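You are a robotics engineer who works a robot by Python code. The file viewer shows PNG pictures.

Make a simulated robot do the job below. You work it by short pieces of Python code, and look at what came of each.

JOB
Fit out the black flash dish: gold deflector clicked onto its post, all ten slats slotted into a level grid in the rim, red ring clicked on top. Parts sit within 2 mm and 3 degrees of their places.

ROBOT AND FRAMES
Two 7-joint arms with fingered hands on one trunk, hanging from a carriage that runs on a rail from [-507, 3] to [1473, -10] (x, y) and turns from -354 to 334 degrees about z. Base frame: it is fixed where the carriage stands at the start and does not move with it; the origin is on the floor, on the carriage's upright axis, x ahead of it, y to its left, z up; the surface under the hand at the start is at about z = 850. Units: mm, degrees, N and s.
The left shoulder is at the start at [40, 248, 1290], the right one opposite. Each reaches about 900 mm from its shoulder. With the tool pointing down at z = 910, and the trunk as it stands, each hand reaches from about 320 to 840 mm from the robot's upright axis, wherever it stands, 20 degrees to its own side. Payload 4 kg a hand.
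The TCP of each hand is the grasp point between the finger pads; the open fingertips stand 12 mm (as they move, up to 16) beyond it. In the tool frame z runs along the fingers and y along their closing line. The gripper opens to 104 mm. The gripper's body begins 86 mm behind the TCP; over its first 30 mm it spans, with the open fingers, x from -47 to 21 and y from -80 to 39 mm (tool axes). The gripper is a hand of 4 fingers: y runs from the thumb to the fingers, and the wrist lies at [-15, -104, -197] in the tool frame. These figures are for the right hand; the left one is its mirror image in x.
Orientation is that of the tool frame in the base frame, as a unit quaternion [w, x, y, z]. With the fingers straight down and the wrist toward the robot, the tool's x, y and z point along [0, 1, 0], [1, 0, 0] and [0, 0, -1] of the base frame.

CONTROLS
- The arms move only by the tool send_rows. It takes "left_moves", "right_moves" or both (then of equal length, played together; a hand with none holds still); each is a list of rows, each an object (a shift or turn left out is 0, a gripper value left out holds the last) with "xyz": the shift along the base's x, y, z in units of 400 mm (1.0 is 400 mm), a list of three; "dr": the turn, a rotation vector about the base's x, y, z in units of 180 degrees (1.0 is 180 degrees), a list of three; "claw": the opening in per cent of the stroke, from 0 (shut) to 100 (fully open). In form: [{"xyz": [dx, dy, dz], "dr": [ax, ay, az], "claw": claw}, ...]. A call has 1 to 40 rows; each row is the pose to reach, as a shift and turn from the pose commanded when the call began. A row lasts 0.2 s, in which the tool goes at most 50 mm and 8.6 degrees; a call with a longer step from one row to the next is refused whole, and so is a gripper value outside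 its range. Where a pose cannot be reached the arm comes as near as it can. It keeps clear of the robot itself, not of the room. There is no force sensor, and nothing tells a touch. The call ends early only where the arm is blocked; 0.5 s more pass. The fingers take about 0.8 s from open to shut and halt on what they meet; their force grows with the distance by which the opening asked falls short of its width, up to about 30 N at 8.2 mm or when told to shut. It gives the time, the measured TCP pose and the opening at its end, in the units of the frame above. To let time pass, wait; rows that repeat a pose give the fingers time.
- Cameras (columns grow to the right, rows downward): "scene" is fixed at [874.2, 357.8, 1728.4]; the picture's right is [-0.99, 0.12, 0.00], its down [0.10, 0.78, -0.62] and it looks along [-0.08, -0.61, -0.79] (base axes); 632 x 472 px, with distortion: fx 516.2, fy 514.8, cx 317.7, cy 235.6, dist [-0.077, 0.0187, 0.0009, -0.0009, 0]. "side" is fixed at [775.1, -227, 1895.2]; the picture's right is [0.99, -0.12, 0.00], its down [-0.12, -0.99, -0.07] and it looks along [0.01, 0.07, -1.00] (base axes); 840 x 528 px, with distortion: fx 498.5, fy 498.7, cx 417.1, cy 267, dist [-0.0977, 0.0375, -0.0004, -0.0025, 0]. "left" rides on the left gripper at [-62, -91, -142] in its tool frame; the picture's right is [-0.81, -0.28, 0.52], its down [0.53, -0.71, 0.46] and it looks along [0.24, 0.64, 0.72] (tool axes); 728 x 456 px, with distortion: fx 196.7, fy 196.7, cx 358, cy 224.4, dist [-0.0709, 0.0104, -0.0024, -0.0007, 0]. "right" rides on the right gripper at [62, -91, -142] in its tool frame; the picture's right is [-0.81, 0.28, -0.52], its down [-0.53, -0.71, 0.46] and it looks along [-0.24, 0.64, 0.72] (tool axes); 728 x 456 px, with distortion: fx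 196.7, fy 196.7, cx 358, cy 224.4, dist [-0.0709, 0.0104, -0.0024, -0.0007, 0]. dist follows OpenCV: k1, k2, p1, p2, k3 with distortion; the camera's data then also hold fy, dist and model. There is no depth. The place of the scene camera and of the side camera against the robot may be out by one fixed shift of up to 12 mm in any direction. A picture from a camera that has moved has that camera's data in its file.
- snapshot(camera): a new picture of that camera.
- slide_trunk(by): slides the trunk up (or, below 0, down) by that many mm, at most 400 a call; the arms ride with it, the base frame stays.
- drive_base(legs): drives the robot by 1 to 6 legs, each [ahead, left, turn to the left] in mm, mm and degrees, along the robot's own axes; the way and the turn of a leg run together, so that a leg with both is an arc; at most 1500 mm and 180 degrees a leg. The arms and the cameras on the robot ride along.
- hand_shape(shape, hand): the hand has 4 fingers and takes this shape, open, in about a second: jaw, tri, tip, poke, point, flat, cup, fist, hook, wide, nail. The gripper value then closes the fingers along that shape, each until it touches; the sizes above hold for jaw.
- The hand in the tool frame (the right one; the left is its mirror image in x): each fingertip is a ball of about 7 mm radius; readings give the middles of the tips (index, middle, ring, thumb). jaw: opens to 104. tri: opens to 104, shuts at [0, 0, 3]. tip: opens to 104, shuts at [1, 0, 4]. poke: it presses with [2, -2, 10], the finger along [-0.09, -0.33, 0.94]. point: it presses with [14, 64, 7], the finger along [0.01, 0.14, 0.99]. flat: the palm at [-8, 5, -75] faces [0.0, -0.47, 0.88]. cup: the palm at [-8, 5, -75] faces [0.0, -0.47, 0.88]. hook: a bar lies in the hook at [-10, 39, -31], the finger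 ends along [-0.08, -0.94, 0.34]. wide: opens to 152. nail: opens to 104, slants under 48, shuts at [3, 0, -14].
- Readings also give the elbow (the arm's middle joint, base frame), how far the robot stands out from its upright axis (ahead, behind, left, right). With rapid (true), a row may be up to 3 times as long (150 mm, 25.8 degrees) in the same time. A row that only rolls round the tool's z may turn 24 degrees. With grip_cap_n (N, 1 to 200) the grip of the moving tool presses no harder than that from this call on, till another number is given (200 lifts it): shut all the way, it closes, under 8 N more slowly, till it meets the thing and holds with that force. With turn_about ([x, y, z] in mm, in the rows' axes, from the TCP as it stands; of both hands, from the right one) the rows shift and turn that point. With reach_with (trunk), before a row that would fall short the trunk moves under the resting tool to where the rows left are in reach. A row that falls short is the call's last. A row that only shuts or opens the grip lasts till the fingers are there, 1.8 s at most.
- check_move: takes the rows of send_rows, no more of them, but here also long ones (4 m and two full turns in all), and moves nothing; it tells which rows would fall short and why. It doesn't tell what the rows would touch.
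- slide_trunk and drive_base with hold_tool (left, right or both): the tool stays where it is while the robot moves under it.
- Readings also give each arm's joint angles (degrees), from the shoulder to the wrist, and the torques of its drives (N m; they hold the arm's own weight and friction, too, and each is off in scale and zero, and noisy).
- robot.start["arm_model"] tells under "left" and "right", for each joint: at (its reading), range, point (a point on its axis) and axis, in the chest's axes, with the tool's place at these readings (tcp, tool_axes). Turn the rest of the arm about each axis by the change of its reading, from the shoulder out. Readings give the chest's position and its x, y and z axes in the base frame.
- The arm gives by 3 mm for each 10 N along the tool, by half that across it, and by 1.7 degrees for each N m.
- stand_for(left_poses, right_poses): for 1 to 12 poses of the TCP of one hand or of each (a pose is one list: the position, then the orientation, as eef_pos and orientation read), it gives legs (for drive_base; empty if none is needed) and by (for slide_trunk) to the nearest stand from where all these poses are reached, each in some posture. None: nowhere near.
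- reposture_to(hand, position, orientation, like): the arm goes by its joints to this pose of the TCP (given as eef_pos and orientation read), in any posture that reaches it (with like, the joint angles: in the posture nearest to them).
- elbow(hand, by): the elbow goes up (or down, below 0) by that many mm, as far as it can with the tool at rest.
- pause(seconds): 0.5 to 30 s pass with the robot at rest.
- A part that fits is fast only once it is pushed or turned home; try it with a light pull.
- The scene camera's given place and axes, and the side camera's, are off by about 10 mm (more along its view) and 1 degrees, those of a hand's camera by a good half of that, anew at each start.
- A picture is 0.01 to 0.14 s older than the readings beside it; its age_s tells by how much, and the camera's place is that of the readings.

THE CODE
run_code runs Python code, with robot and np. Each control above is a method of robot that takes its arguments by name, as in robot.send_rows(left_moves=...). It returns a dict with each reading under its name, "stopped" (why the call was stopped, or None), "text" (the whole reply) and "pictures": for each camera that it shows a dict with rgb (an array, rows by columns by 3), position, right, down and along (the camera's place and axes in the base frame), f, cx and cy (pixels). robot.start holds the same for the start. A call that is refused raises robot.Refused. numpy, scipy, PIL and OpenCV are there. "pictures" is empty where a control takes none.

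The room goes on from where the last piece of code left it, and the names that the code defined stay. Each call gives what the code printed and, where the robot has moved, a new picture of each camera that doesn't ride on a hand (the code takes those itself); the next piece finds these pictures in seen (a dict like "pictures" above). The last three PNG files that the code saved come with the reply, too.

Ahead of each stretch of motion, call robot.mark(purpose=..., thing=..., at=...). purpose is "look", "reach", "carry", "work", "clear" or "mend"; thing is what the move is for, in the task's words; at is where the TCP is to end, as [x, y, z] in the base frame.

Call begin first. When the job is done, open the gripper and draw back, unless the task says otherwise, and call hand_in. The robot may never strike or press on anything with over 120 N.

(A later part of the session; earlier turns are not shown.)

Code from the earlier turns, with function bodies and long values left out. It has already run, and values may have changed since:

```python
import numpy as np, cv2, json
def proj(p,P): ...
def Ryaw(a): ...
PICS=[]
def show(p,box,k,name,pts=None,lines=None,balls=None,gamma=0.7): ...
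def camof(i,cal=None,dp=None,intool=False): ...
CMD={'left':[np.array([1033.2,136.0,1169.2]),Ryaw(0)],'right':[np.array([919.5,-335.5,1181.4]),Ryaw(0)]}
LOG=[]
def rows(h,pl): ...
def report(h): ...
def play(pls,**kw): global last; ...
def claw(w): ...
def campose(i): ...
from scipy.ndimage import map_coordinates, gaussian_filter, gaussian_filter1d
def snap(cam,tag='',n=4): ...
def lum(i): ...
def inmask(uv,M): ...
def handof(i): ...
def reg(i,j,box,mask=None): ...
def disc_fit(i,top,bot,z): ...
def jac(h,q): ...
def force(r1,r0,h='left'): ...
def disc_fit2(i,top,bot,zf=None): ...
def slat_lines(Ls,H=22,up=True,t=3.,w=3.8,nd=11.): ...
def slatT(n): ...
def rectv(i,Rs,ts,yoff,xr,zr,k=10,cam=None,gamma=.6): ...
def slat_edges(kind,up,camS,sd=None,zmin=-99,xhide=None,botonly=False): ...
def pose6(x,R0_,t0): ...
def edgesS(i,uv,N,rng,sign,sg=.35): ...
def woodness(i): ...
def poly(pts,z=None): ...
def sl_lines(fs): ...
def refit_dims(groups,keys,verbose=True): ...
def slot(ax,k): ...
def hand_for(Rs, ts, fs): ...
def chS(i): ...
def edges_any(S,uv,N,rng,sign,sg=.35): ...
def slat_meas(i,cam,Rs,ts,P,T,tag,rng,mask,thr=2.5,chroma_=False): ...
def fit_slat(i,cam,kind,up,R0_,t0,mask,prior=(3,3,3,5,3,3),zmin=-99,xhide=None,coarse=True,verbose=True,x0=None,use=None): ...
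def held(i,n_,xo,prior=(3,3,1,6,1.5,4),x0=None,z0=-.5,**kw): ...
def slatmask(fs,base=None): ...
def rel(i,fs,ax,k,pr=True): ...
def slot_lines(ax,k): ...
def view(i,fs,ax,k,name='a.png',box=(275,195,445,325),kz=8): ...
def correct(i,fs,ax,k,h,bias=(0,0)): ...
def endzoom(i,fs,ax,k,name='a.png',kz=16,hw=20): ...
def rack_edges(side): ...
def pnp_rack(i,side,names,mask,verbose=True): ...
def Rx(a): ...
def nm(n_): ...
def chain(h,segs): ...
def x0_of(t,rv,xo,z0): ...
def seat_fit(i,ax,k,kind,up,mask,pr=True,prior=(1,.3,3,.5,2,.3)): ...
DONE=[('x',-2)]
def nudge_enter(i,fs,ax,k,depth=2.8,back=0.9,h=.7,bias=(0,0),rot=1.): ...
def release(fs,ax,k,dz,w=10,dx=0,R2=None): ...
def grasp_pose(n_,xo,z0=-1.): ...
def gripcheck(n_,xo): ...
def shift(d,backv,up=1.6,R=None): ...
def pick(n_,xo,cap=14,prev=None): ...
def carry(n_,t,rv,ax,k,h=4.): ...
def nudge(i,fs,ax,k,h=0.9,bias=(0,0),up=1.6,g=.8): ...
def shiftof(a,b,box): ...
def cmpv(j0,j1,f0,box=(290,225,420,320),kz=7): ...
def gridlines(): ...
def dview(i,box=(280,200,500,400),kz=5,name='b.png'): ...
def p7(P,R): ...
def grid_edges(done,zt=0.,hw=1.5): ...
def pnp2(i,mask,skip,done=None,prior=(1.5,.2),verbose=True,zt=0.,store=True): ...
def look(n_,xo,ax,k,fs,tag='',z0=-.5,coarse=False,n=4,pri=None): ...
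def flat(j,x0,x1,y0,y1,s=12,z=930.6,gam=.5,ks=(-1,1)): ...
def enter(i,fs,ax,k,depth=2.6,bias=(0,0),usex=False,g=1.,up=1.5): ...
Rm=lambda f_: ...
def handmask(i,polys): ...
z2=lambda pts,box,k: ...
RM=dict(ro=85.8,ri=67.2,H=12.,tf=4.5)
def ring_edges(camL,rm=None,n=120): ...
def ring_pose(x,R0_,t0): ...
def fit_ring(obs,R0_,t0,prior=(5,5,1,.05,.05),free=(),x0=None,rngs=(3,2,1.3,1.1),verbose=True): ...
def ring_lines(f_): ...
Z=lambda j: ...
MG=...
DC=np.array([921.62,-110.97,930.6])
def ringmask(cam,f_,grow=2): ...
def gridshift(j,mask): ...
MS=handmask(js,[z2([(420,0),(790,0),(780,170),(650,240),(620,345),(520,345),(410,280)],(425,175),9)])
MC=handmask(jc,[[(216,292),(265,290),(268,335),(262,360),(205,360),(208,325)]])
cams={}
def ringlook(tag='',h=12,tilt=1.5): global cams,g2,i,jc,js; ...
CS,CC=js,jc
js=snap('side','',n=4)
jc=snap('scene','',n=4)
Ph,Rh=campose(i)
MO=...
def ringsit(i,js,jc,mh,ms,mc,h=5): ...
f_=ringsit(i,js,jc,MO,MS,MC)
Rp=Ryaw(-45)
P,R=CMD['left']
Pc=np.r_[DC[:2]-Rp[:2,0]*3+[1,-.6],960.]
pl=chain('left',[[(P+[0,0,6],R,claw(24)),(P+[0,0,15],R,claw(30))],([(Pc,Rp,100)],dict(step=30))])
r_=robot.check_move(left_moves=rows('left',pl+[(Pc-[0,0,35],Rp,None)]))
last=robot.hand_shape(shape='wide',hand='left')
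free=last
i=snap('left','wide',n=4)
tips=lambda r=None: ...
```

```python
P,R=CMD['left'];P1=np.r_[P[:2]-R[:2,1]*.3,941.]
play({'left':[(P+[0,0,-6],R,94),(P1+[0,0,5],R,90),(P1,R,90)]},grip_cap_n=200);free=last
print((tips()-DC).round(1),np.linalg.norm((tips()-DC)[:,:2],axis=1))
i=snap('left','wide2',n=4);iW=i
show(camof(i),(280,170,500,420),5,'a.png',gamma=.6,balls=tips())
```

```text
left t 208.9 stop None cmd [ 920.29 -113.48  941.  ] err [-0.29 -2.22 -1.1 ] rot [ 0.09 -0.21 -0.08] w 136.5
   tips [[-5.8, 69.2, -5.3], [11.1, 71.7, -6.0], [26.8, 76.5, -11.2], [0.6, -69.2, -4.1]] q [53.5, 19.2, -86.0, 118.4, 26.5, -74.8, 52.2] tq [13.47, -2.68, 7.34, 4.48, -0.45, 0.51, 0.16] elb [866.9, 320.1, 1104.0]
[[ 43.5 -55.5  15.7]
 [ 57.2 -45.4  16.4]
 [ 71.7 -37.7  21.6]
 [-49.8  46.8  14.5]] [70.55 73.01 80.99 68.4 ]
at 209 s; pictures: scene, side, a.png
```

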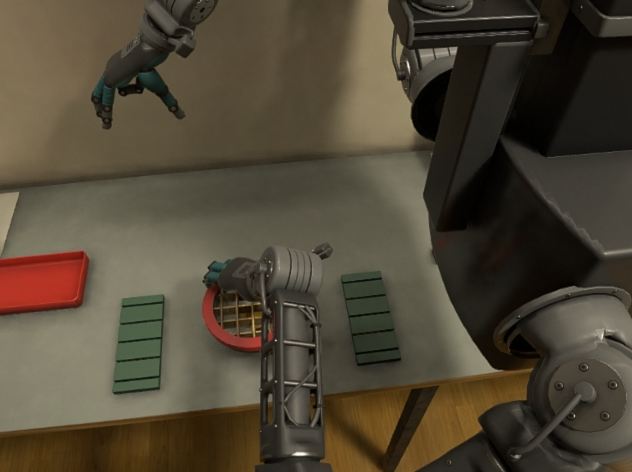

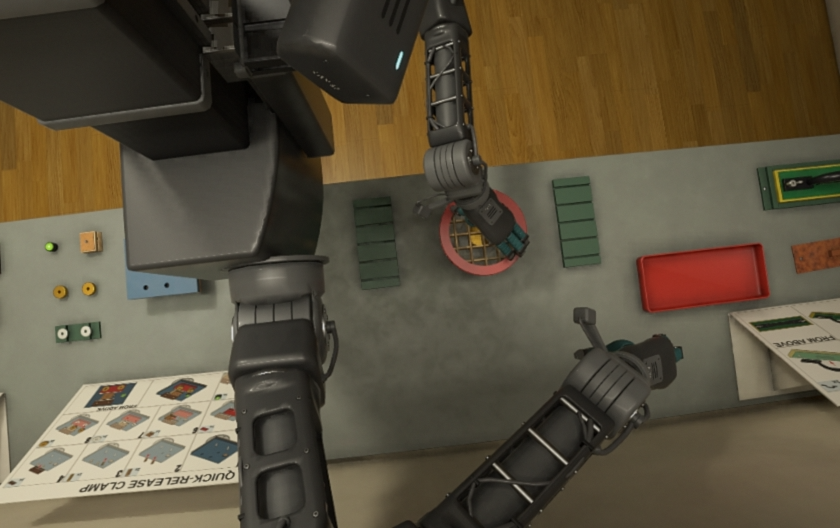

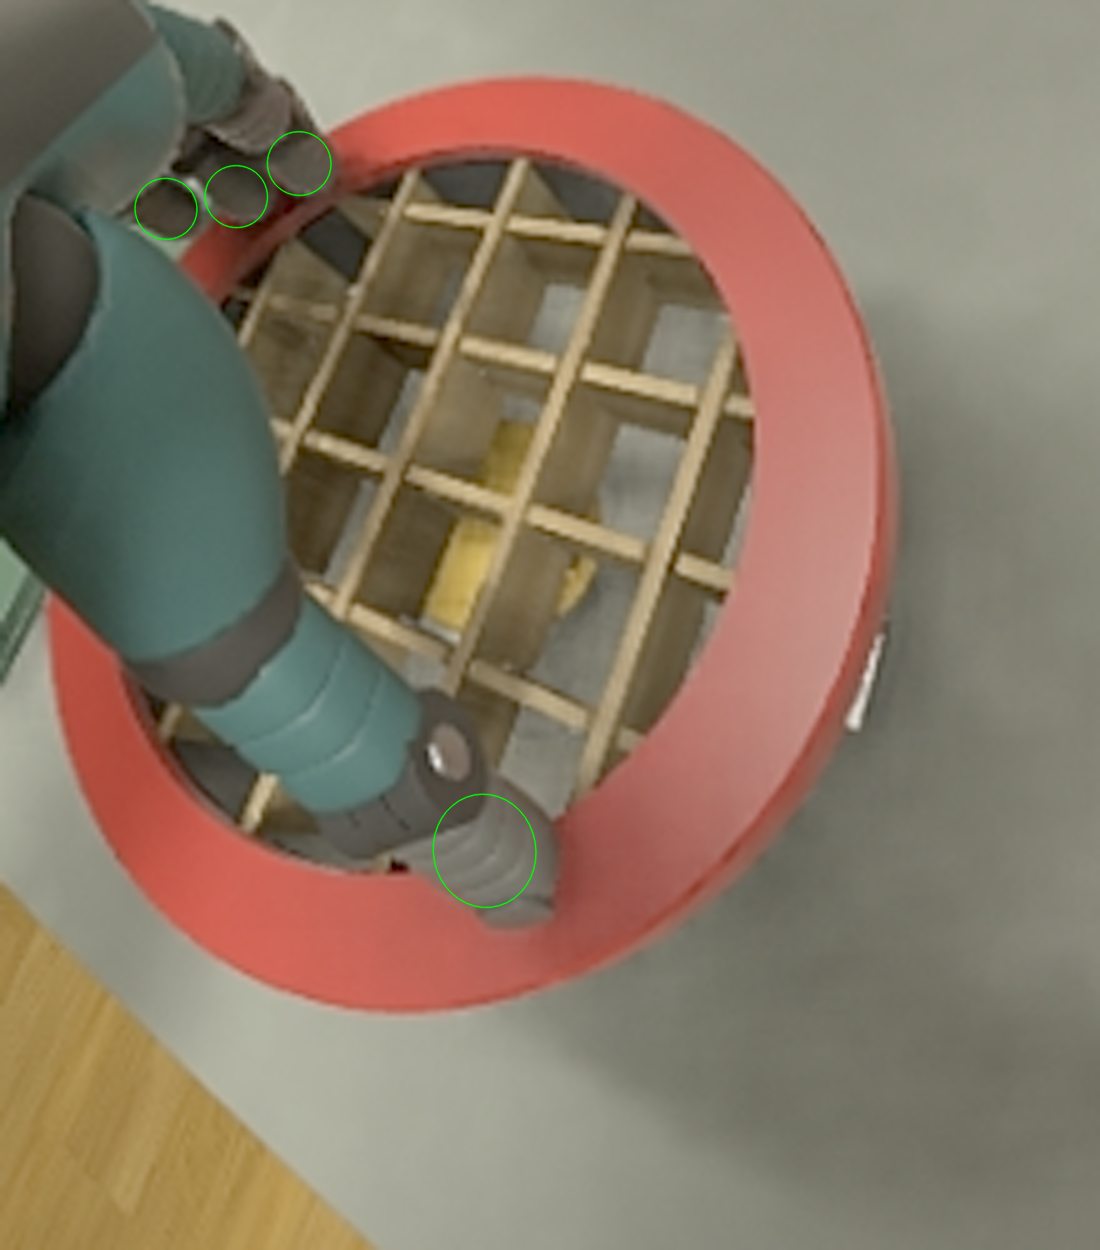

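```python
MW=handmask(iW,[z2([(0,0),(260,0),(345,120),(350,200),(290,240),(215,265),(250,340),(305,570),(440,680),(570,790),(575,940),(480,945),(300,860),(120,690),(0,590)],(280,170),5)])
MW[:175]=np.maximum(MW[:175],(np.arange(728)<335)[None]);MW[:,:282]=1
MW=cv2.dilate(MW,np.ones((5,5),np.uint8))
def ringhand(i,mh,off=(0,0,0)):
    Ph,Rh=campose(i);PICS[i]['dp']=np.r_[np.array(off,float),0,0,0]
    f0=dict(R=np.eye(3),t=DC+[0,0,5],rm=RM);mk=ringmask(camof(i),f0,2)|mh
    best=None;Y=gaussian_filter(lum(i),.8)-gaussian_filter(lum(i),3.)
    P=np.vstack([np.c_[np.arange(-66,66,2.),np.zeros(66),np.full(66,-.4)]@slot(ax,k)[0].T+slot(ax,k)[1] for ax,k in DONE]);P=P[np.linalg.norm(P[:,:2]-DC[:2],axis=1)<62];P=P[~inmask(proj(camof(i),P),mk)]
    for dx in np.arange(-3,3.1,.5):
        for dy in np.arange(-3,3.1,.5):
            v=np.tanh(map_coordinates(Y,proj(camof(i,dp=np.r_[np.array(off)+[dx,dy,0],0,0,0]),P).T[::-1],order=1)/20).mean()
            if best is None or v>best[0]:best=(v,dx,dy)
    PICS[i]['dp']=np.r_[np.array(off)+[best[1],best[2],0],0,0,0]
    import warnings
    with warnings.catch_warnings():
        warnings.simplefilter('ignore');pnp2(i,mk,DONE,zt=-.4,prior=(2.,.3),verbose=False);pnp2(i,mk,DONE,zt=-.4,prior=(2.,.3))
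    print('hand-cmd',handof(i)[0]-CMD['left'][0])
    for pr in((.05,.05,5,3,3),(1,1,5,3,3)):
        f_=fit_ring([(i,camof(i),mh,1)],np.eye(3),f0['t'],prior=pr,rngs=(2.5,1.6,1.1,1.),verbose=False);print('  ring ->',f_['t']-DC,'tilt',f_['x'][3:5])
    return f_
f_=ringhand(iW,MW)
P,R=CMD['left'];Pw=P.copy()
play({'left':[(P+[0,0,-1.5],R,92.5),(P+[0,0,-3.5],R,None),(P+[0,0,-6.5],R,None),(P+[0,0,-10],R,None),(P+[0,0,-13.5],R,None)]});print('force',force(last,free))
print((tips()-DC).round(1),np.linalg.norm((tips()-DC)[:,:2],axis=1))
i=snap('left','press1',n=4);f_=ringhand(i,MW)
show(camof(i),(280,160,500,410),5,'a.png',gamma=.6,lines=ring_lines(f_)[:2])
```

```text
pnp2 128 dp [0.52 0.82 0.07 0.36 0.06 0.03] was [0.52 0.82 0.07 0.36 0.06 0.03] n 0 181 med nan 0.1 hand [ 919.5  -113.62  940.07] sd [0.15 0.07 0.27 0.21 0.18 0.08]
hand-cmd [-0.78 -0.14 -0.93]
  ring -> [ 0.26 -0.08  5.44] tilt [ 0.28 -0.06]
  ring -> [ 0.35 -0.19  5.41] tilt [ 0.39 -0.07]
left t 210.4 stop None cmd [ 920.29 -113.48  927.5 ] err [ 1.21 -0.32  4.2 ] rot [-0.37 -0.9  -0.18] w 142.4
   tips [[-6.3, 76.9, -10.7], [11.3, 76.6, -9.4], [26.7, 79.1, -11.6], [-0.3, -78.9, -9.6]] q [52.7, 19.7, -86.6, 118.2, 24.8, -73.6, 52.2] tq [9.99, 0.52, 3.55, 0.5, 0.2, -0.39, 0.08] elb [861.6, 323.0, 1096.4]
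force [  1.7   -0.6  -12.84]
[[ 48.6 -61.3   7.6]
 [ 60.8 -48.7   6.3]
 [ 73.5 -39.6   8.5]
 [-57.3  53.1   6.5]] [78.25 77.91 83.45 78.13]
pnp2 129 dp [-0.99  0.6   0.52  0.5   0.1   0.04] was [-0.98  0.59  0.5   0.51  0.08  0.04] n 0 183 med nan 0.07 hand [ 920.53 -112.93  933.3 ] sd [0.16 0.07 0.26 0.2  0.17 0.08]
hand-cmd [0.24 0.55 5.8 ]
  ring -> [-0.07  0.    4.28] tilt [ 0.39 -0.04]
  ring -> [-0.13  0.01  4.31] tilt [ 0.39 -0.  ]
at 210 s; pictures: scene, side, a.png
```

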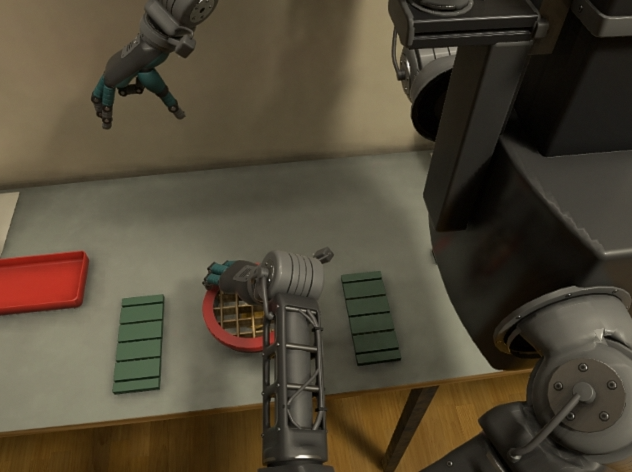

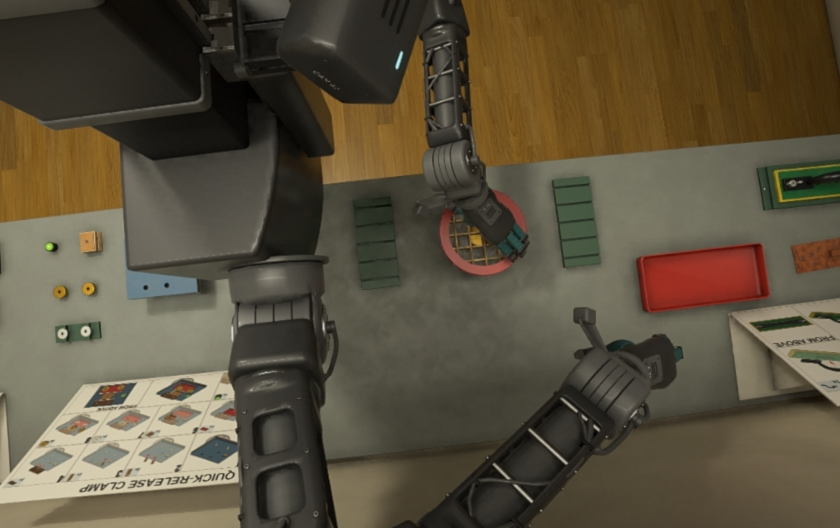

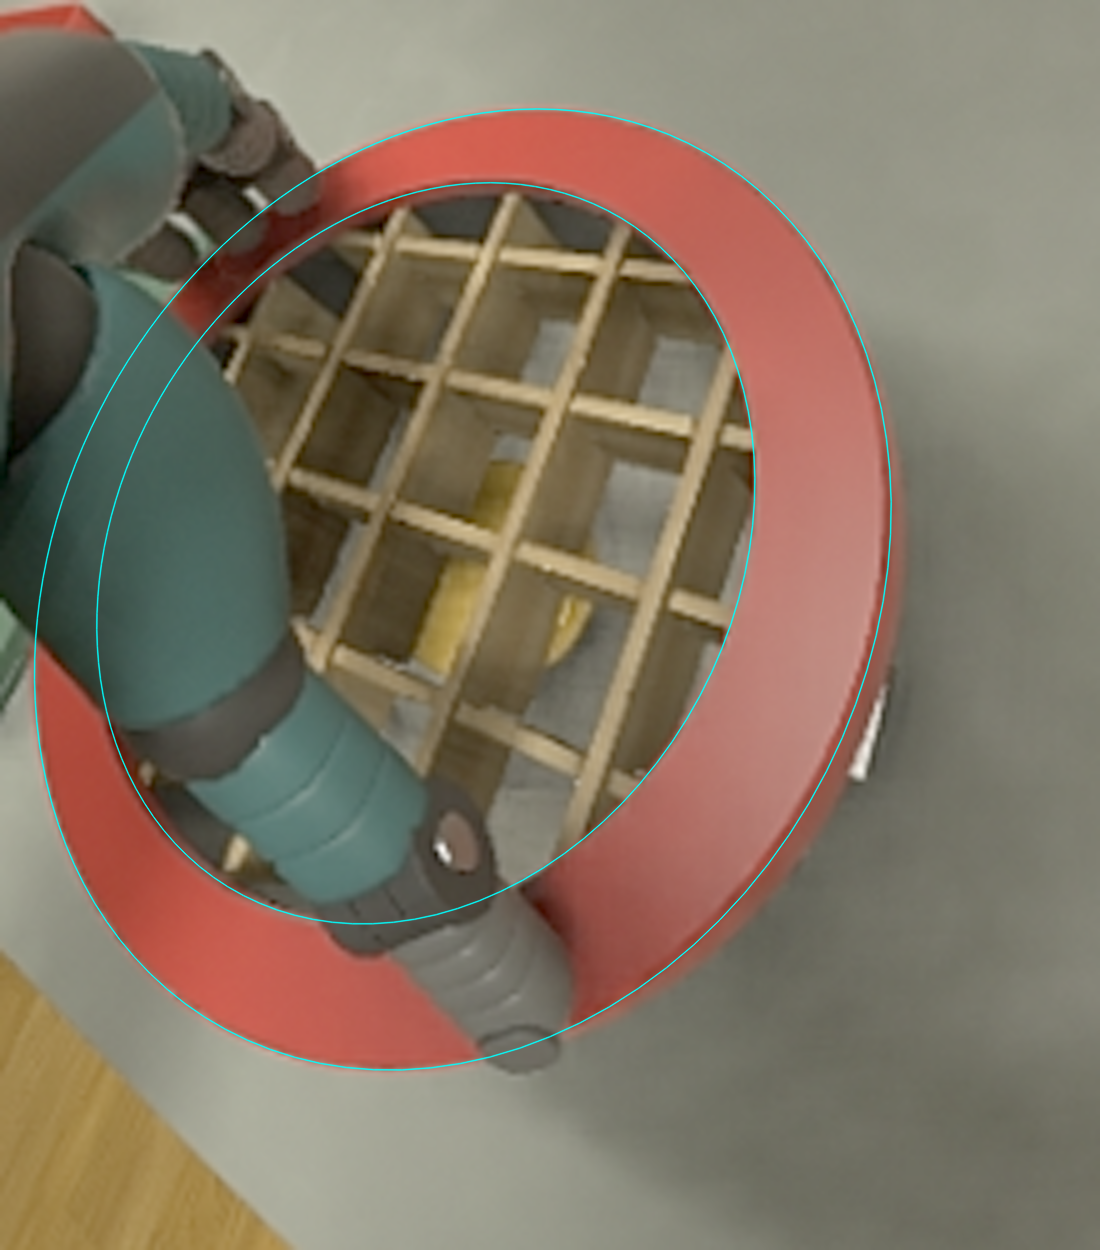

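```python
import inspect
i=snap('left',n=4)
from PIL import Image
im=Image.fromarray(PICS[i]['rgb']); im=im.resize((im.width*2,im.height*2),Image.LANCZOS); im.save('a.png')
print(force(last,free)); T=np.array(last['left_fingertips'])@CMD['left'][1].T+np.array(last['left_eef_pos']); print(T-DC, np.linalg.norm((T-DC)[:,:2],axis=1))
j=snap('side',n=4); k=snap('scene',n=4)
```

```text
[  1.7   -0.6  -12.84]
[[ 49.8  -61.66  11.8 ]
 [ 62.03 -49.    10.5 ]
 [ 74.69 -39.88  12.7 ]
 [-56.12  52.75  10.7 ]] [79.26 79.06 84.67 77.02]
at 210 s; pictures: a.png
```

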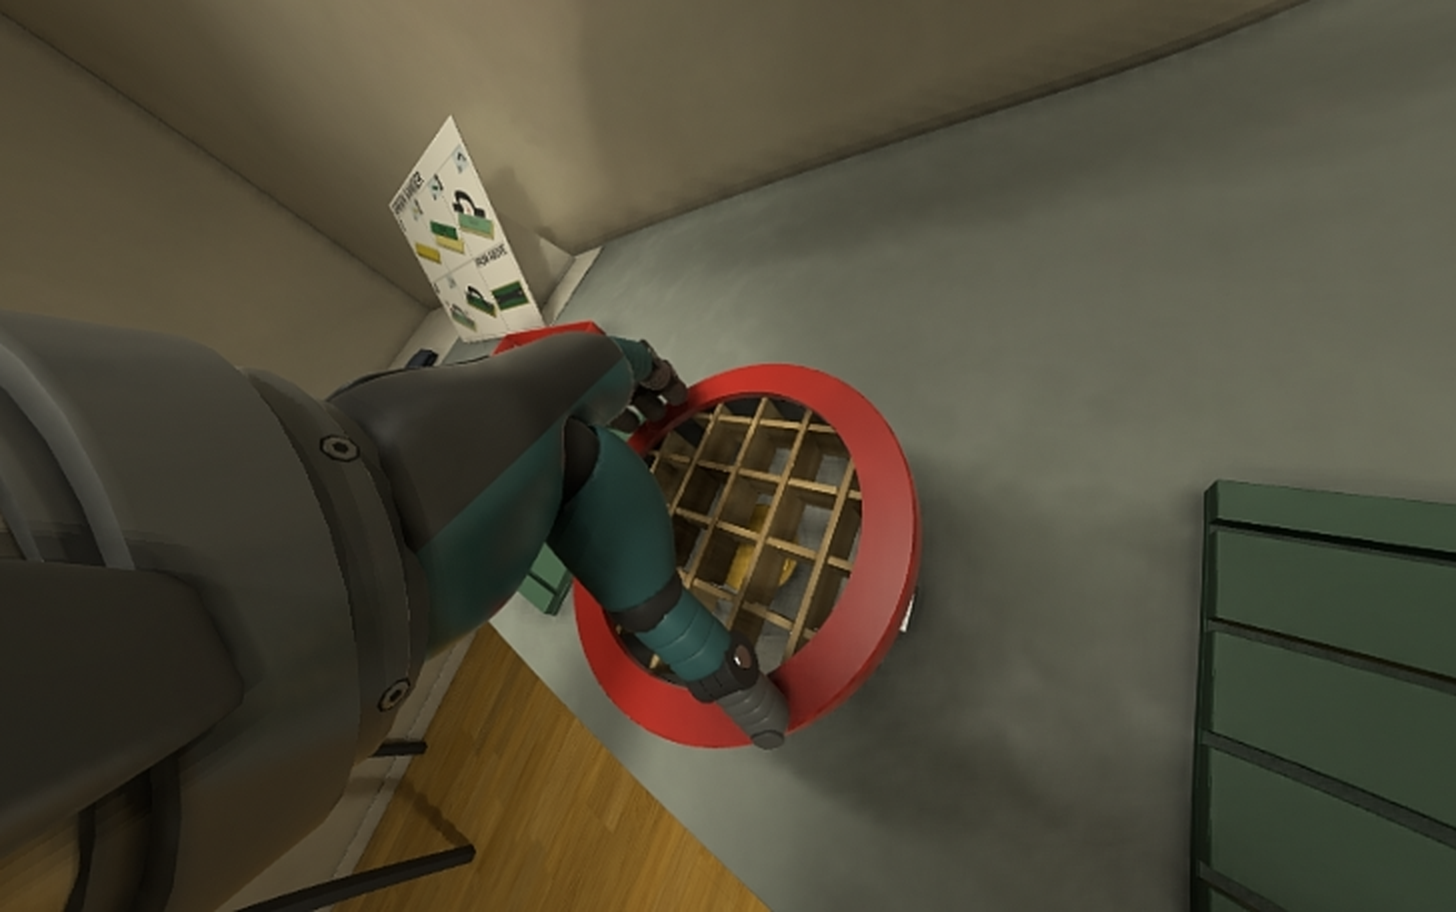

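```python
robot.mark(purpose='work',thing='red ring',at=[920.3,-113.5,922.5])
P=Pw.copy()
play({'left':[(np.r_[P[:2],925.5],Rp,89.5),(np.r_[P[:2],924.0],Rp,89.5),(np.r_[P[:2],922.5],Rp,89.5)]})
print(force(last,free)); T=np.array(last['left_fingertips'])@CMD['left'][1].T+np.array(last['left_eef_pos']); print(T-DC, np.linalg.norm((T-DC)[:,:2],axis=1))
i=snap('left',n=4); f_=ringhand(i,MW)
im=Image.fromarray(PICS[i]['rgb']).crop((250,150,500,400)); im=im.resize((im.width*4,im.height*4),Image.LANCZOS); im.save('a.png')
```

```text
left t 211.5 stop None cmd [ 920.29 -113.48  922.5 ] err [ 1.41  0.18 11.7 ] rot [ 0.15 -0.06 -0.23] w 139.6
   tips [[-6.2, 70.8, -6.4], [11.2, 74.9, -8.9], [26.8, 76.8, -9.6], [0.2, -70.5, -6.3]] q [53.0, 19.1, -86.1, 117.8, 26.2, -74.4, 51.8] tq [6.05, 1.6, -1.33, -3.95, 0.61, -0.57, -0.04] elb [862.8, 321.9, 1100.4]
[  4.73  -6.16 -29.21]
[[ 45.76 -56.78  10.  ]
 [ 60.96 -47.37  12.5 ]
 [ 73.34 -37.69  13.2 ]
 [-49.63  47.66   9.9 ]] [72.92 77.2  82.45 68.81]
pnp2 133 dp [ 0.49  0.35  0.5   0.53 -0.05  0.02] was [ 0.49  0.35  0.5   0.53 -0.05  0.02] n 0 182 med nan 0.1 hand [ 920.5  -113.6   935.31] sd [0.15 0.07 0.25 0.21 0.17 0.08]
hand-cmd [ 0.21 -0.12 12.81]
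  ring -> [ 0.  -0.   4.2] tilt [ 0.33 -0.08]
  ring -> [ 0.01 -0.01  4.2 ] tilt [ 0.33 -0.08]
at 212 s; pictures: scene, side, a.png
```

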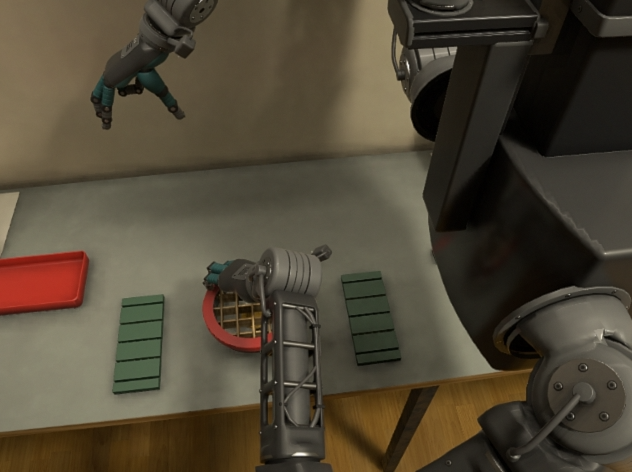

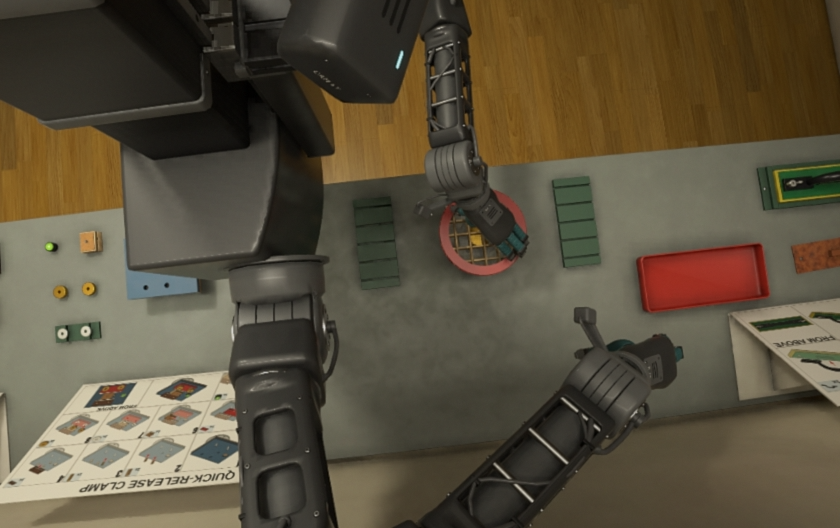

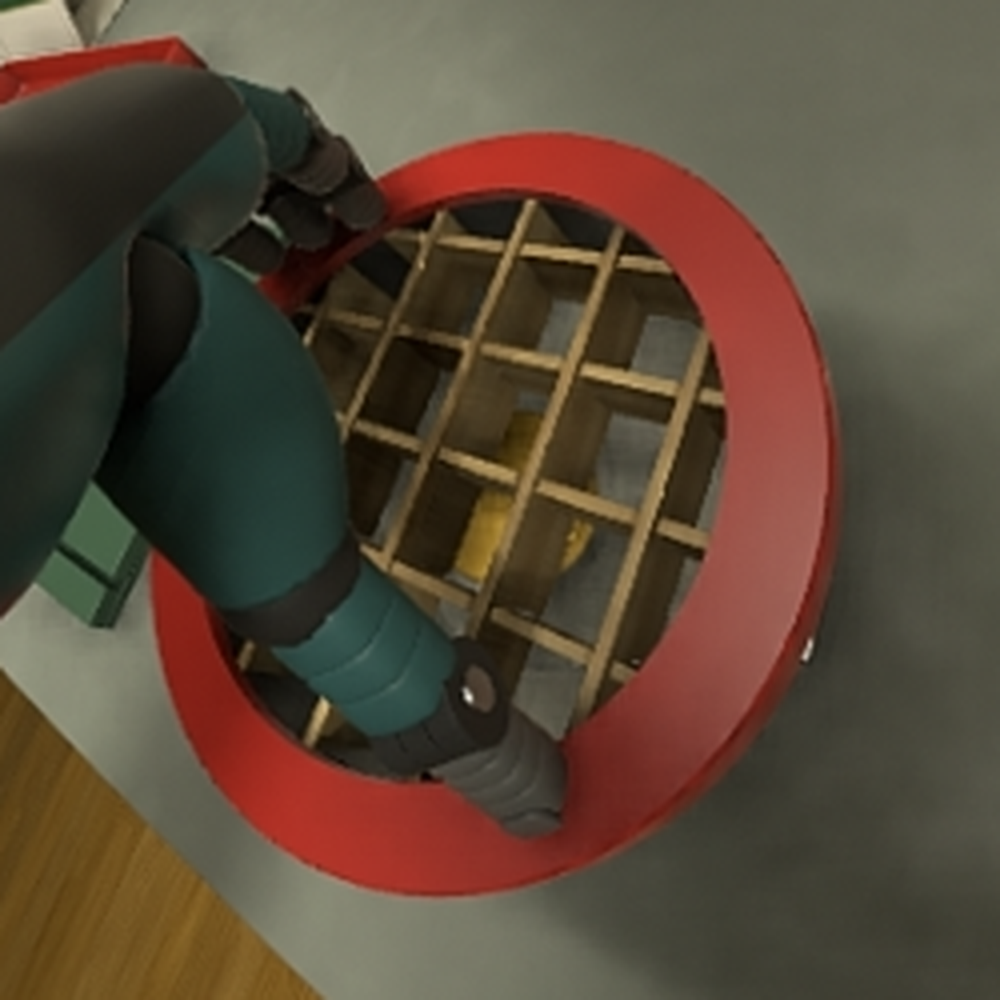

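```python
robot.mark(purpose='clear',thing='red ring',at=[920.3,-113.5,953])
play({'left':[(np.r_[P[:2],932],Rp,None),(np.r_[P[:2],943],Rp,None),(np.r_[P[:2],953],Rp,None)]})
print(force(last,free))
i=snap('left',n=4); f_=ringhand(i,MW)
show(camof(i),(250,150,500,400),4,'a.png',lines=ring_lines(f_))
```

```text
left t 212.7 stop None cmd [ 920.29 -113.48  953.  ] err [-0.99  2.08 -1.7 ] rot [ 0.51 -0.04 -0.08] w 137.5
   tips [[-5.8, 74.3, -7.4], [10.4, 75.0, -6.9], [26.8, 76.8, -9.6], [-0.1, -75.1, -8.2]] q [54.7, 19.2, -85.3, 119.5, 28.2, -76.4, 52.2] tq [12.65, -3.13, 7.11, 4.15, -0.59, 0.64, 0.18] elb [870.1, 321.5, 1107.5]
[ 0.77 -1.59 -1.65]
pnp2 134 dp [-0.31  0.71 -0.61  0.31  0.07 -0.02] was [-0.31  0.71 -0.61  0.31  0.07 -0.02] n 0 201 med nan 0.08 hand [ 919.46 -111.56  952.05] sd [0.13 0.09 0.26 0.21 0.16 0.08]
hand-cmd [-0.83  1.92 -0.95]
  ring -> [-0.01 -0.02  4.24] tilt [ 0.07 -0.26]
  ring -> [-0.03 -0.07  4.25] tilt [ 0.14 -0.28]
at 213 s; pictures: scene, side, a.png
```

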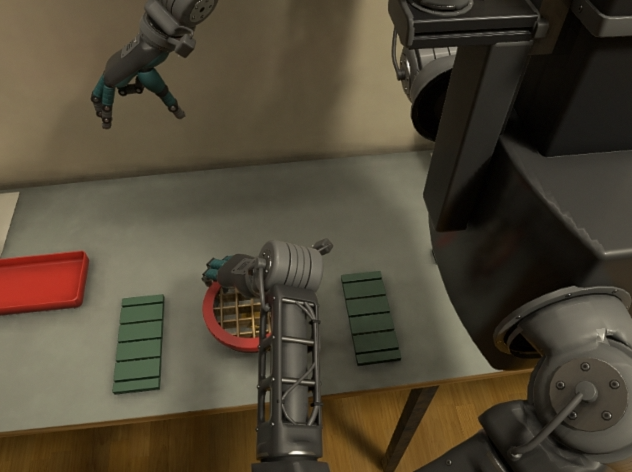

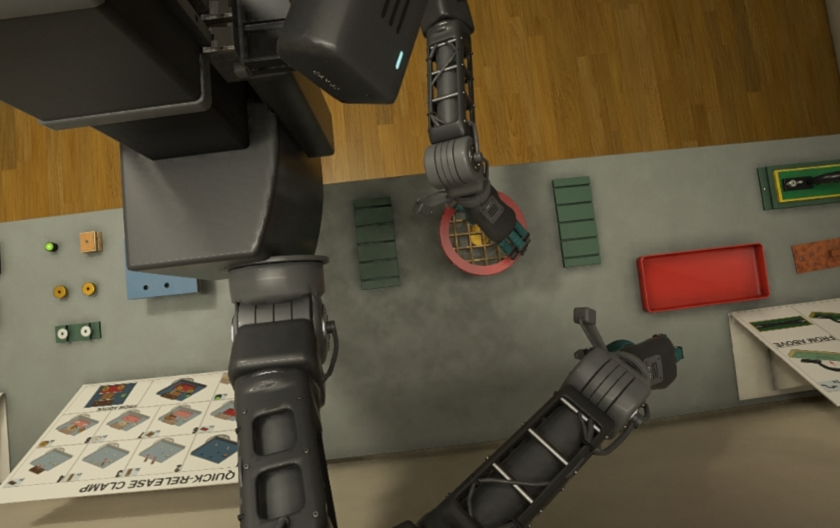

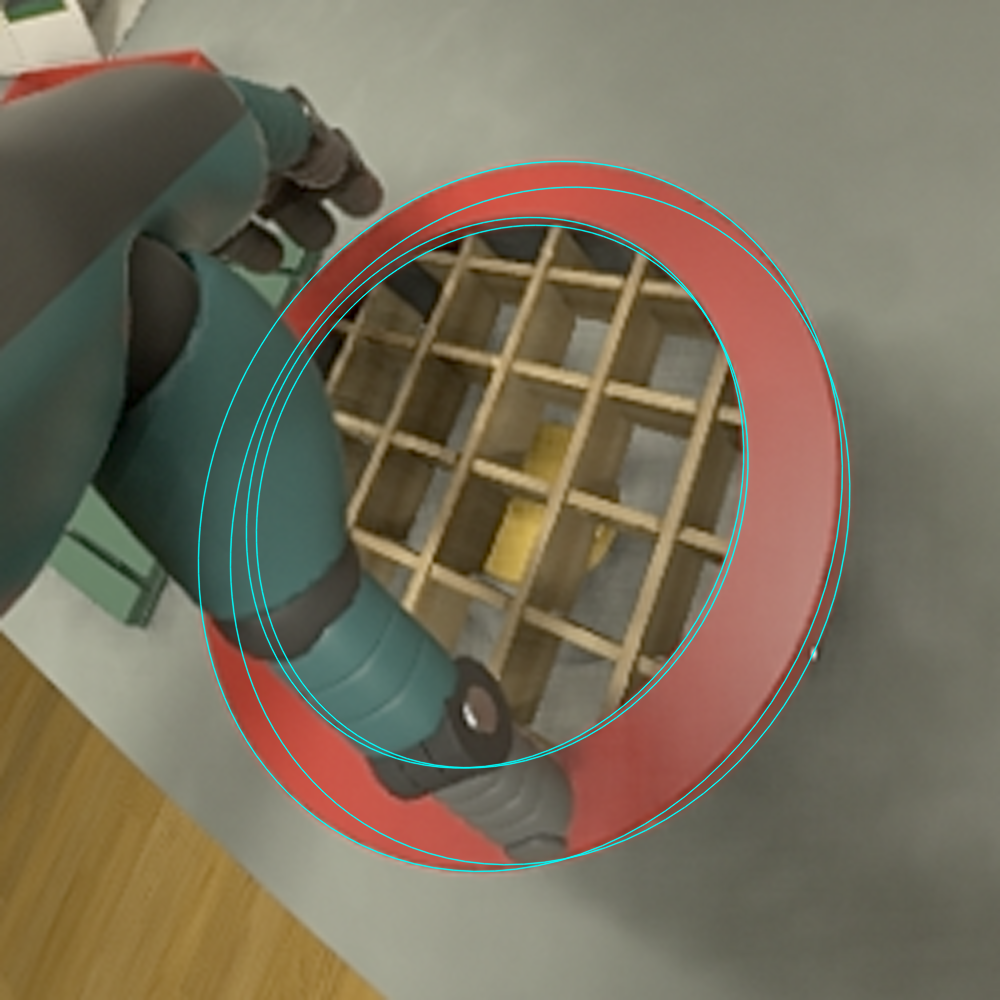

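```python
seenw={}
for h,P_,R_,r in LOG:
    if h=='left' and 'left_fingertips' in r:
        key=(r.get('left_shape'),round(r['left_grip_width']/3))
        seenw[key]=(r['left_grip_width'],r['left_fingertips'],r['clock'])
for k in sorted(seenw,key=lambda k:(str(k[0]),k[1])): print(k[0],seenw[k])
for h,P_,R_,r in LOG[-16:]:
    print(h,P_.round(1),r['clock'],r.get('left_shape'),r['left_grip_width'],np.array(r['left_eef_pos'])-P_)
```

```text
tri (0.0, [[-8.8, 6.0, 4.2], [9.1, 3.9, 4.1], [25.2, -4.2, -65.4], [0.7, -7.2, 3.3]], 188.8)
tri (1.8, [[-7.8, 5.0, 2.4], [7.8, 4.0, 3.3], [25.9, -5.2, -64.7], [-0.5, -7.1, 2.8]], 133.0)
tri (7.0, [[-7.8, 11.3, 3.4], [8.6, 9.4, 4.7], [25.2, -6.7, -62.8], [-0.1, -10.4, 2.7]], 123.6)
tri (9.4, [[-9.2, 10.9, 3.9], [8.7, 12.3, 3.7], [24.9, -7.3, -55.5], [-0.6, -13.0, 3.4]], 190.2)
tri (11.3, [[-7.9, 11.7, 4.0], [10.3, 12.8, 3.5], [25.3, -3.7, -64.6], [0.0, -14.9, 3.5]], 203.0)
tri (16.0, [[-9.2, 15.4, 4.3], [8.2, 15.4, 4.4], [25.1, -6.9, -55.2], [-0.4, -16.1, 2.7]], 82.5)
tri (16.5, [[-8.4, 13.9, 2.5], [8.8, 14.3, 3.3], [25.0, -7.3, -56.6], [-0.5, -16.1, 3.1]], 160.8)
tri (23.3, [[-9.2, 17.8, 4.0], [9.4, 18.7, 3.8], [25.0, -6.6, -54.9], [-0.2, -19.1, 2.7]], 204.5)
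tri (31.3, [[-7.8, 20.0, 3.4], [9.1, 20.2, 2.4], [25.3, -6.4, -64.3], [-0.6, -17.2, 0.9]], 16.0)
tri (33.2, [[-9.5, 23.4, 3.8], [9.3, 24.2, 3.1], [24.5, -7.3, -54.7], [0.5, -25.1, 3.0]], 193.4)
tri (37.5, [[-8.5, 26.2, 3.5], [7.7, 25.8, 4.5], [25.2, -4.9, -66.0], [0.0, -29.9, 2.5]], 13.7)
tri (40.0, [[-8.9, 27.6, 3.5], [7.9, 28.1, 4.3], [24.5, -4.0, -66.5], [0.2, -28.8, 3.4]], 37.1)
tri (42.6, [[-8.9, 28.8, 4.0], [8.7, 26.4, 1.8], [25.2, -3.5, -65.6], [0.9, -28.7, 3.8]], 25.7)
tri (43.8, [[-9.2, 28.6, 3.8], [8.6, 28.1, 3.2], [25.1, -7.4, -56.4], [0.2, -28.8, 2.5]], 19.8)
tri (50.7, [[-9.4, 32.4, 4.0], [9.6, 33.1, 4.0], [24.5, -7.4, -55.4], [0.4, -33.7, 3.8]], 38.6)
tri (76.8, [[-9.1, 44.3, 3.3], [8.9, 45.1, 3.8], [25.8, -7.9, -56.5], [0.3, -46.5, 3.5]], 10.0)
tri (97.2, [[-8.5, 58.0, 3.2], [8.8, 58.9, 5.0], [25.0, -6.6, -54.9], [-0.1, -60.6, 1.1]], 206.9)
wide (137.5, [[-5.8, 74.3, -7.4], [10.4, 75.0, -6.9], [26.8, 76.8, -9.6], [-0.1, -75.1, -8.2]], 212.7)
wide (139.6, [[-6.2, 70.8, -6.4], [11.2, 74.9, -8.9], [26.8, 76.8, -9.6], [0.2, -70.5, -6.3]], 211.5)
left [ 894.4 -126.6  949.4] 186.1 tri 0.0 [ 0.95 -0.29 -2.27]
left [ 893.4 -127.7  949.7] 187.8 tri 0.0 [ 0.55  0.51 -1.87]
left [ 895.4 -127.1  943.7] 188.8 tri 0.0 [-0.85 -1.49 -2.87]
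left [ 895.4 -127.1  943.1] 190.2 tri 9.4 [-0.95 -1.49 -2.17]
left [ 747.  -255.5  883. ] 193.4 tri 33.2 [-1.3 -0.3 -2.1]
left [ 747.6 -255.1  863.8] 195.8 tri 12.1 [-0.7  0.4 -0.2]
left [ 747.6 -255.1  897.8] 197.4 tri 11.6 [-0.3  1.1 -2.1]
left [922.7 -37.7 952.4] 200.6 tri 11.6 [-0.61  1.5  -2.05]
left [924.5 -38.1 946.8] 201.7 tri 11.6 [-0.06  0.5  -1.75]
left [924.5 -37.  942.3] 203.0 tri 11.3 [ 0.04  1.65 -1.05]
left [924.5 -37.  941.3] 204.5 tri 23.3 [-2.06  1.05 -1.75]
left [ 920.5 -113.7  960. ] 206.9 tri 97.2 [-1.3  -0.21 -0.9 ]
left [ 920.3 -113.5  941. ] 208.9 wide 136.5 [-0.29 -2.22 -1.1 ]
left [ 920.3 -113.5  927.5] 210.4 wide 142.4 [ 1.21 -0.32  4.2 ]
left [ 920.3 -113.5  922.5] 211.5 wide 139.6 [ 1.41  0.18 11.7 ]
left [ 920.3 -113.5  953. ] 212.7 wide 137.5 [-0.99  2.08 -1.7 ]
at 213 s; pictures: none, as the robot has not moved
```

```python
d45=np.array([1,-1,0])/np.sqrt(2)
Pq=DC+76.6*d45; Pq[2]=950
robot.mark(purpose='reach',thing='red ring',at=[Pq[0],Pq[1],936])
P0=CMD['left'][0].copy()
pl=[]
for t,z,c in [(.12,957,70),(.35,960,50),(.6,960,32),(.82,958,21),(.95,954,21),(1,950,21)]:
    p=P0+(Pq-P0)*t;p[2]=z;pl.append((p,Rp,c))
play({'left':pl})
i=snap('left',n=4)
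T=np.array(last['left_fingertips'])@CMD['left'][1].T+np.array(last['left_eef_pos']); print(T-DC, np.linalg.norm((T-DC)[:,:2],axis=1))
show(camof(i),(230,130,560,440),3,'a.png',lines=ring_lines(f_),balls=T)
```

```text
left t 214.3 stop None cmd [ 975.78 -165.13  950.  ] err [-0.98 -0.37 -0.8 ] rot [ 0.51 -0.04 -0.08] w 40.7
   tips [[-6.3, 23.3, 4.1], [11.3, 23.7, 4.7], [26.9, 24.1, -0.2], [-0.3, -31.7, 2.9]] q [57.4, 9.8, -83.5, 103.3, 32.2, -71.5, 47.3] tq [14.29, -3.76, 7.74, 4.3, -0.53, 0.64, 0.22] elb [882.9, 269.7, 1119.5]
[[ 65.2  -75.46  14.5 ]
 [ 77.93 -63.3   13.9 ]
 [ 89.24 -52.55  18.8 ]
 [ 30.55 -32.33  15.7 ]] [ 99.73 100.4  103.57  44.48]
at 214 s; pictures: scene, side, a.png
```

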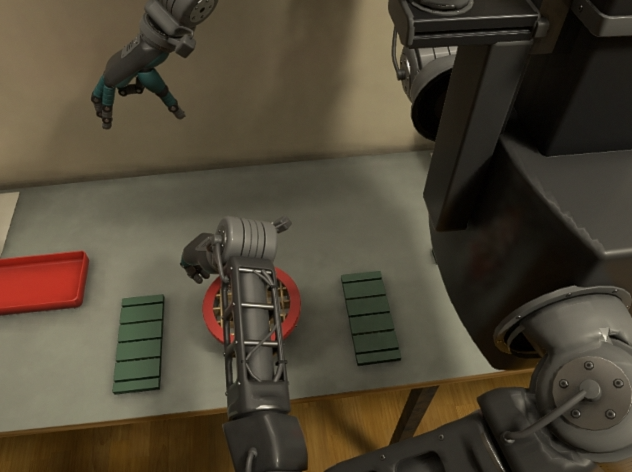

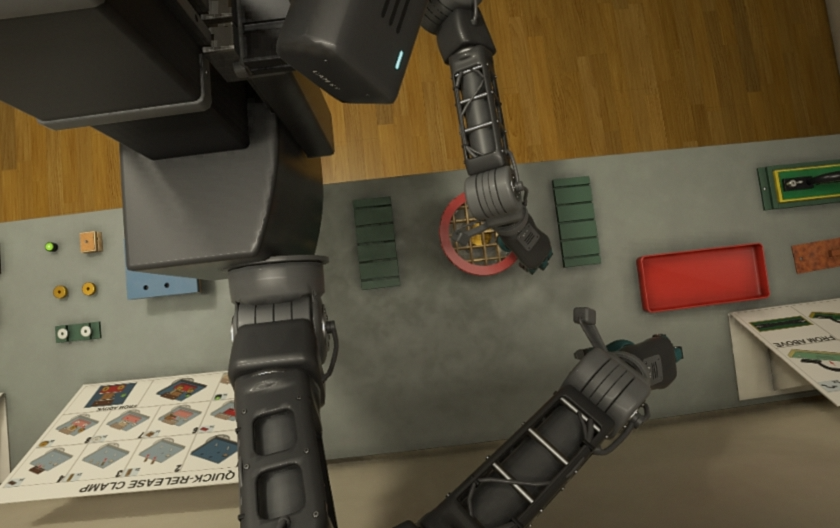

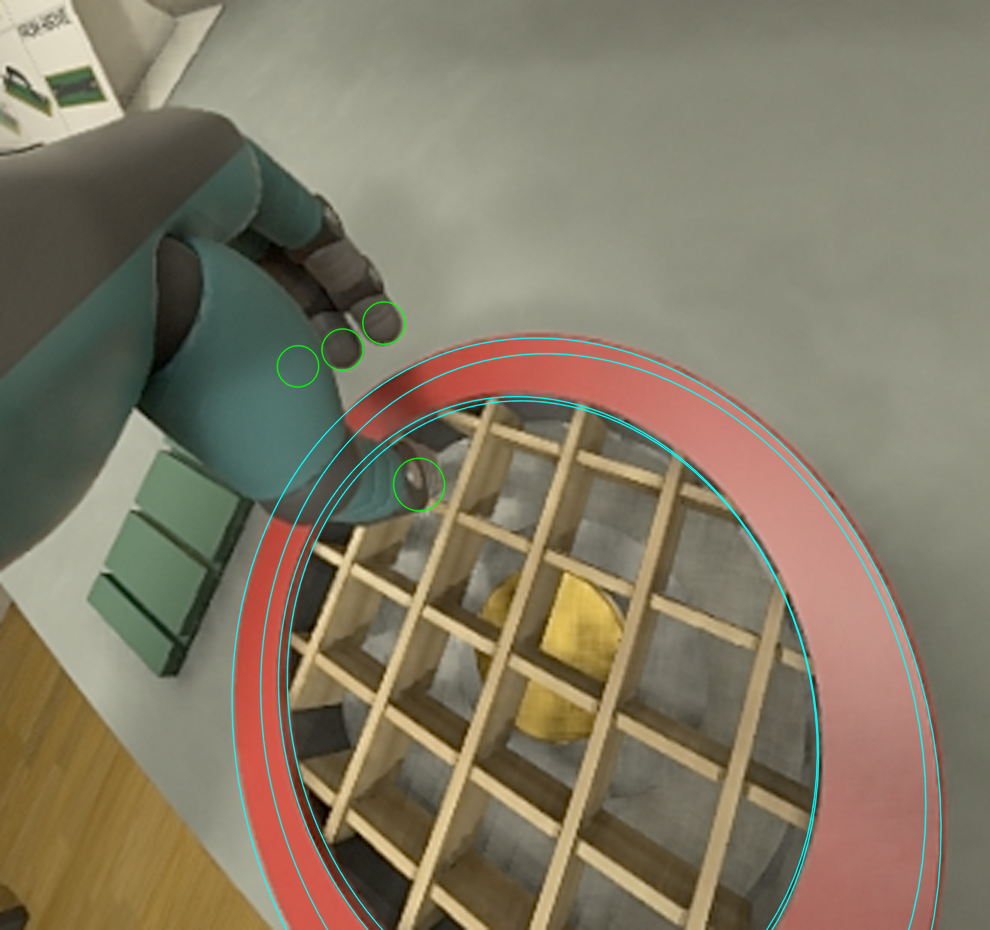

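```python
r=robot.snapshot(camera='left'); print(r['text'][:700])
i=snap('left',n=4)
print(type(MG),np.shape(MG),np.shape(MO))
a=PICS[i]['rgb'].copy()
# mask for this pose
import cv2
MH=np.zeros(a.shape[:2],np.uint8)
poly=np.array([[0,0],[330,0],[330,160],[372,225],[372,250],[385,280],[385,305],[345,312],[310,312],[270,290],[230,335],[200,456],[0,456]])
cv2.fillPoly(MH,[poly],1);MH=MH.astype(bool)
f2=ringhand(i,MH)
b=a.copy();b[MH]=(b[MH]*.5+[0,0,100]).astype(np.uint8)
Image.fromarray(b).resize((1456,912)).save('b.png')
Ph,Rh=handof(i)
ft=np.array(r.get('left_fingertips',last['left_fingertips']))
T=ft@Rh.T+Ph; print(T-DC, np.linalg.norm((T-DC)[:,:2],axis=1))
show(camof(i),(230,130,560,440),3,'a.png',lines=ring_lines(f2),balls=T)
```

```text
taken
<class 'numpy.ndarray'> (456, 728) (456, 728)
pnp2 136 dp [ 0.16  0.96 -0.38  0.01 -0.14 -0.12] was [ 0.16  0.96 -0.38  0.01 -0.14 -0.12] n 0 275 med nan 0.1 hand [ 975.02 -164.69  949.8 ] sd [0.08 0.06 0.23 0.13 0.13 0.04]
hand-cmd [-0.76  0.45 -0.2 ]
  ring -> [1.1  0.14 4.75] tilt [-0.35  0.86]
  ring -> [1.14 0.74 5.  ] tilt [-1.02  1.08]
[[ 65.38 -74.65  14.98]
 [ 78.14 -62.52  14.52]
 [ 89.47 -51.85  19.54]
 [ 30.85 -31.42  16.39]] [ 99.23 100.08 103.41  44.04]
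at 214 s; pictures: b.png, a.png
```

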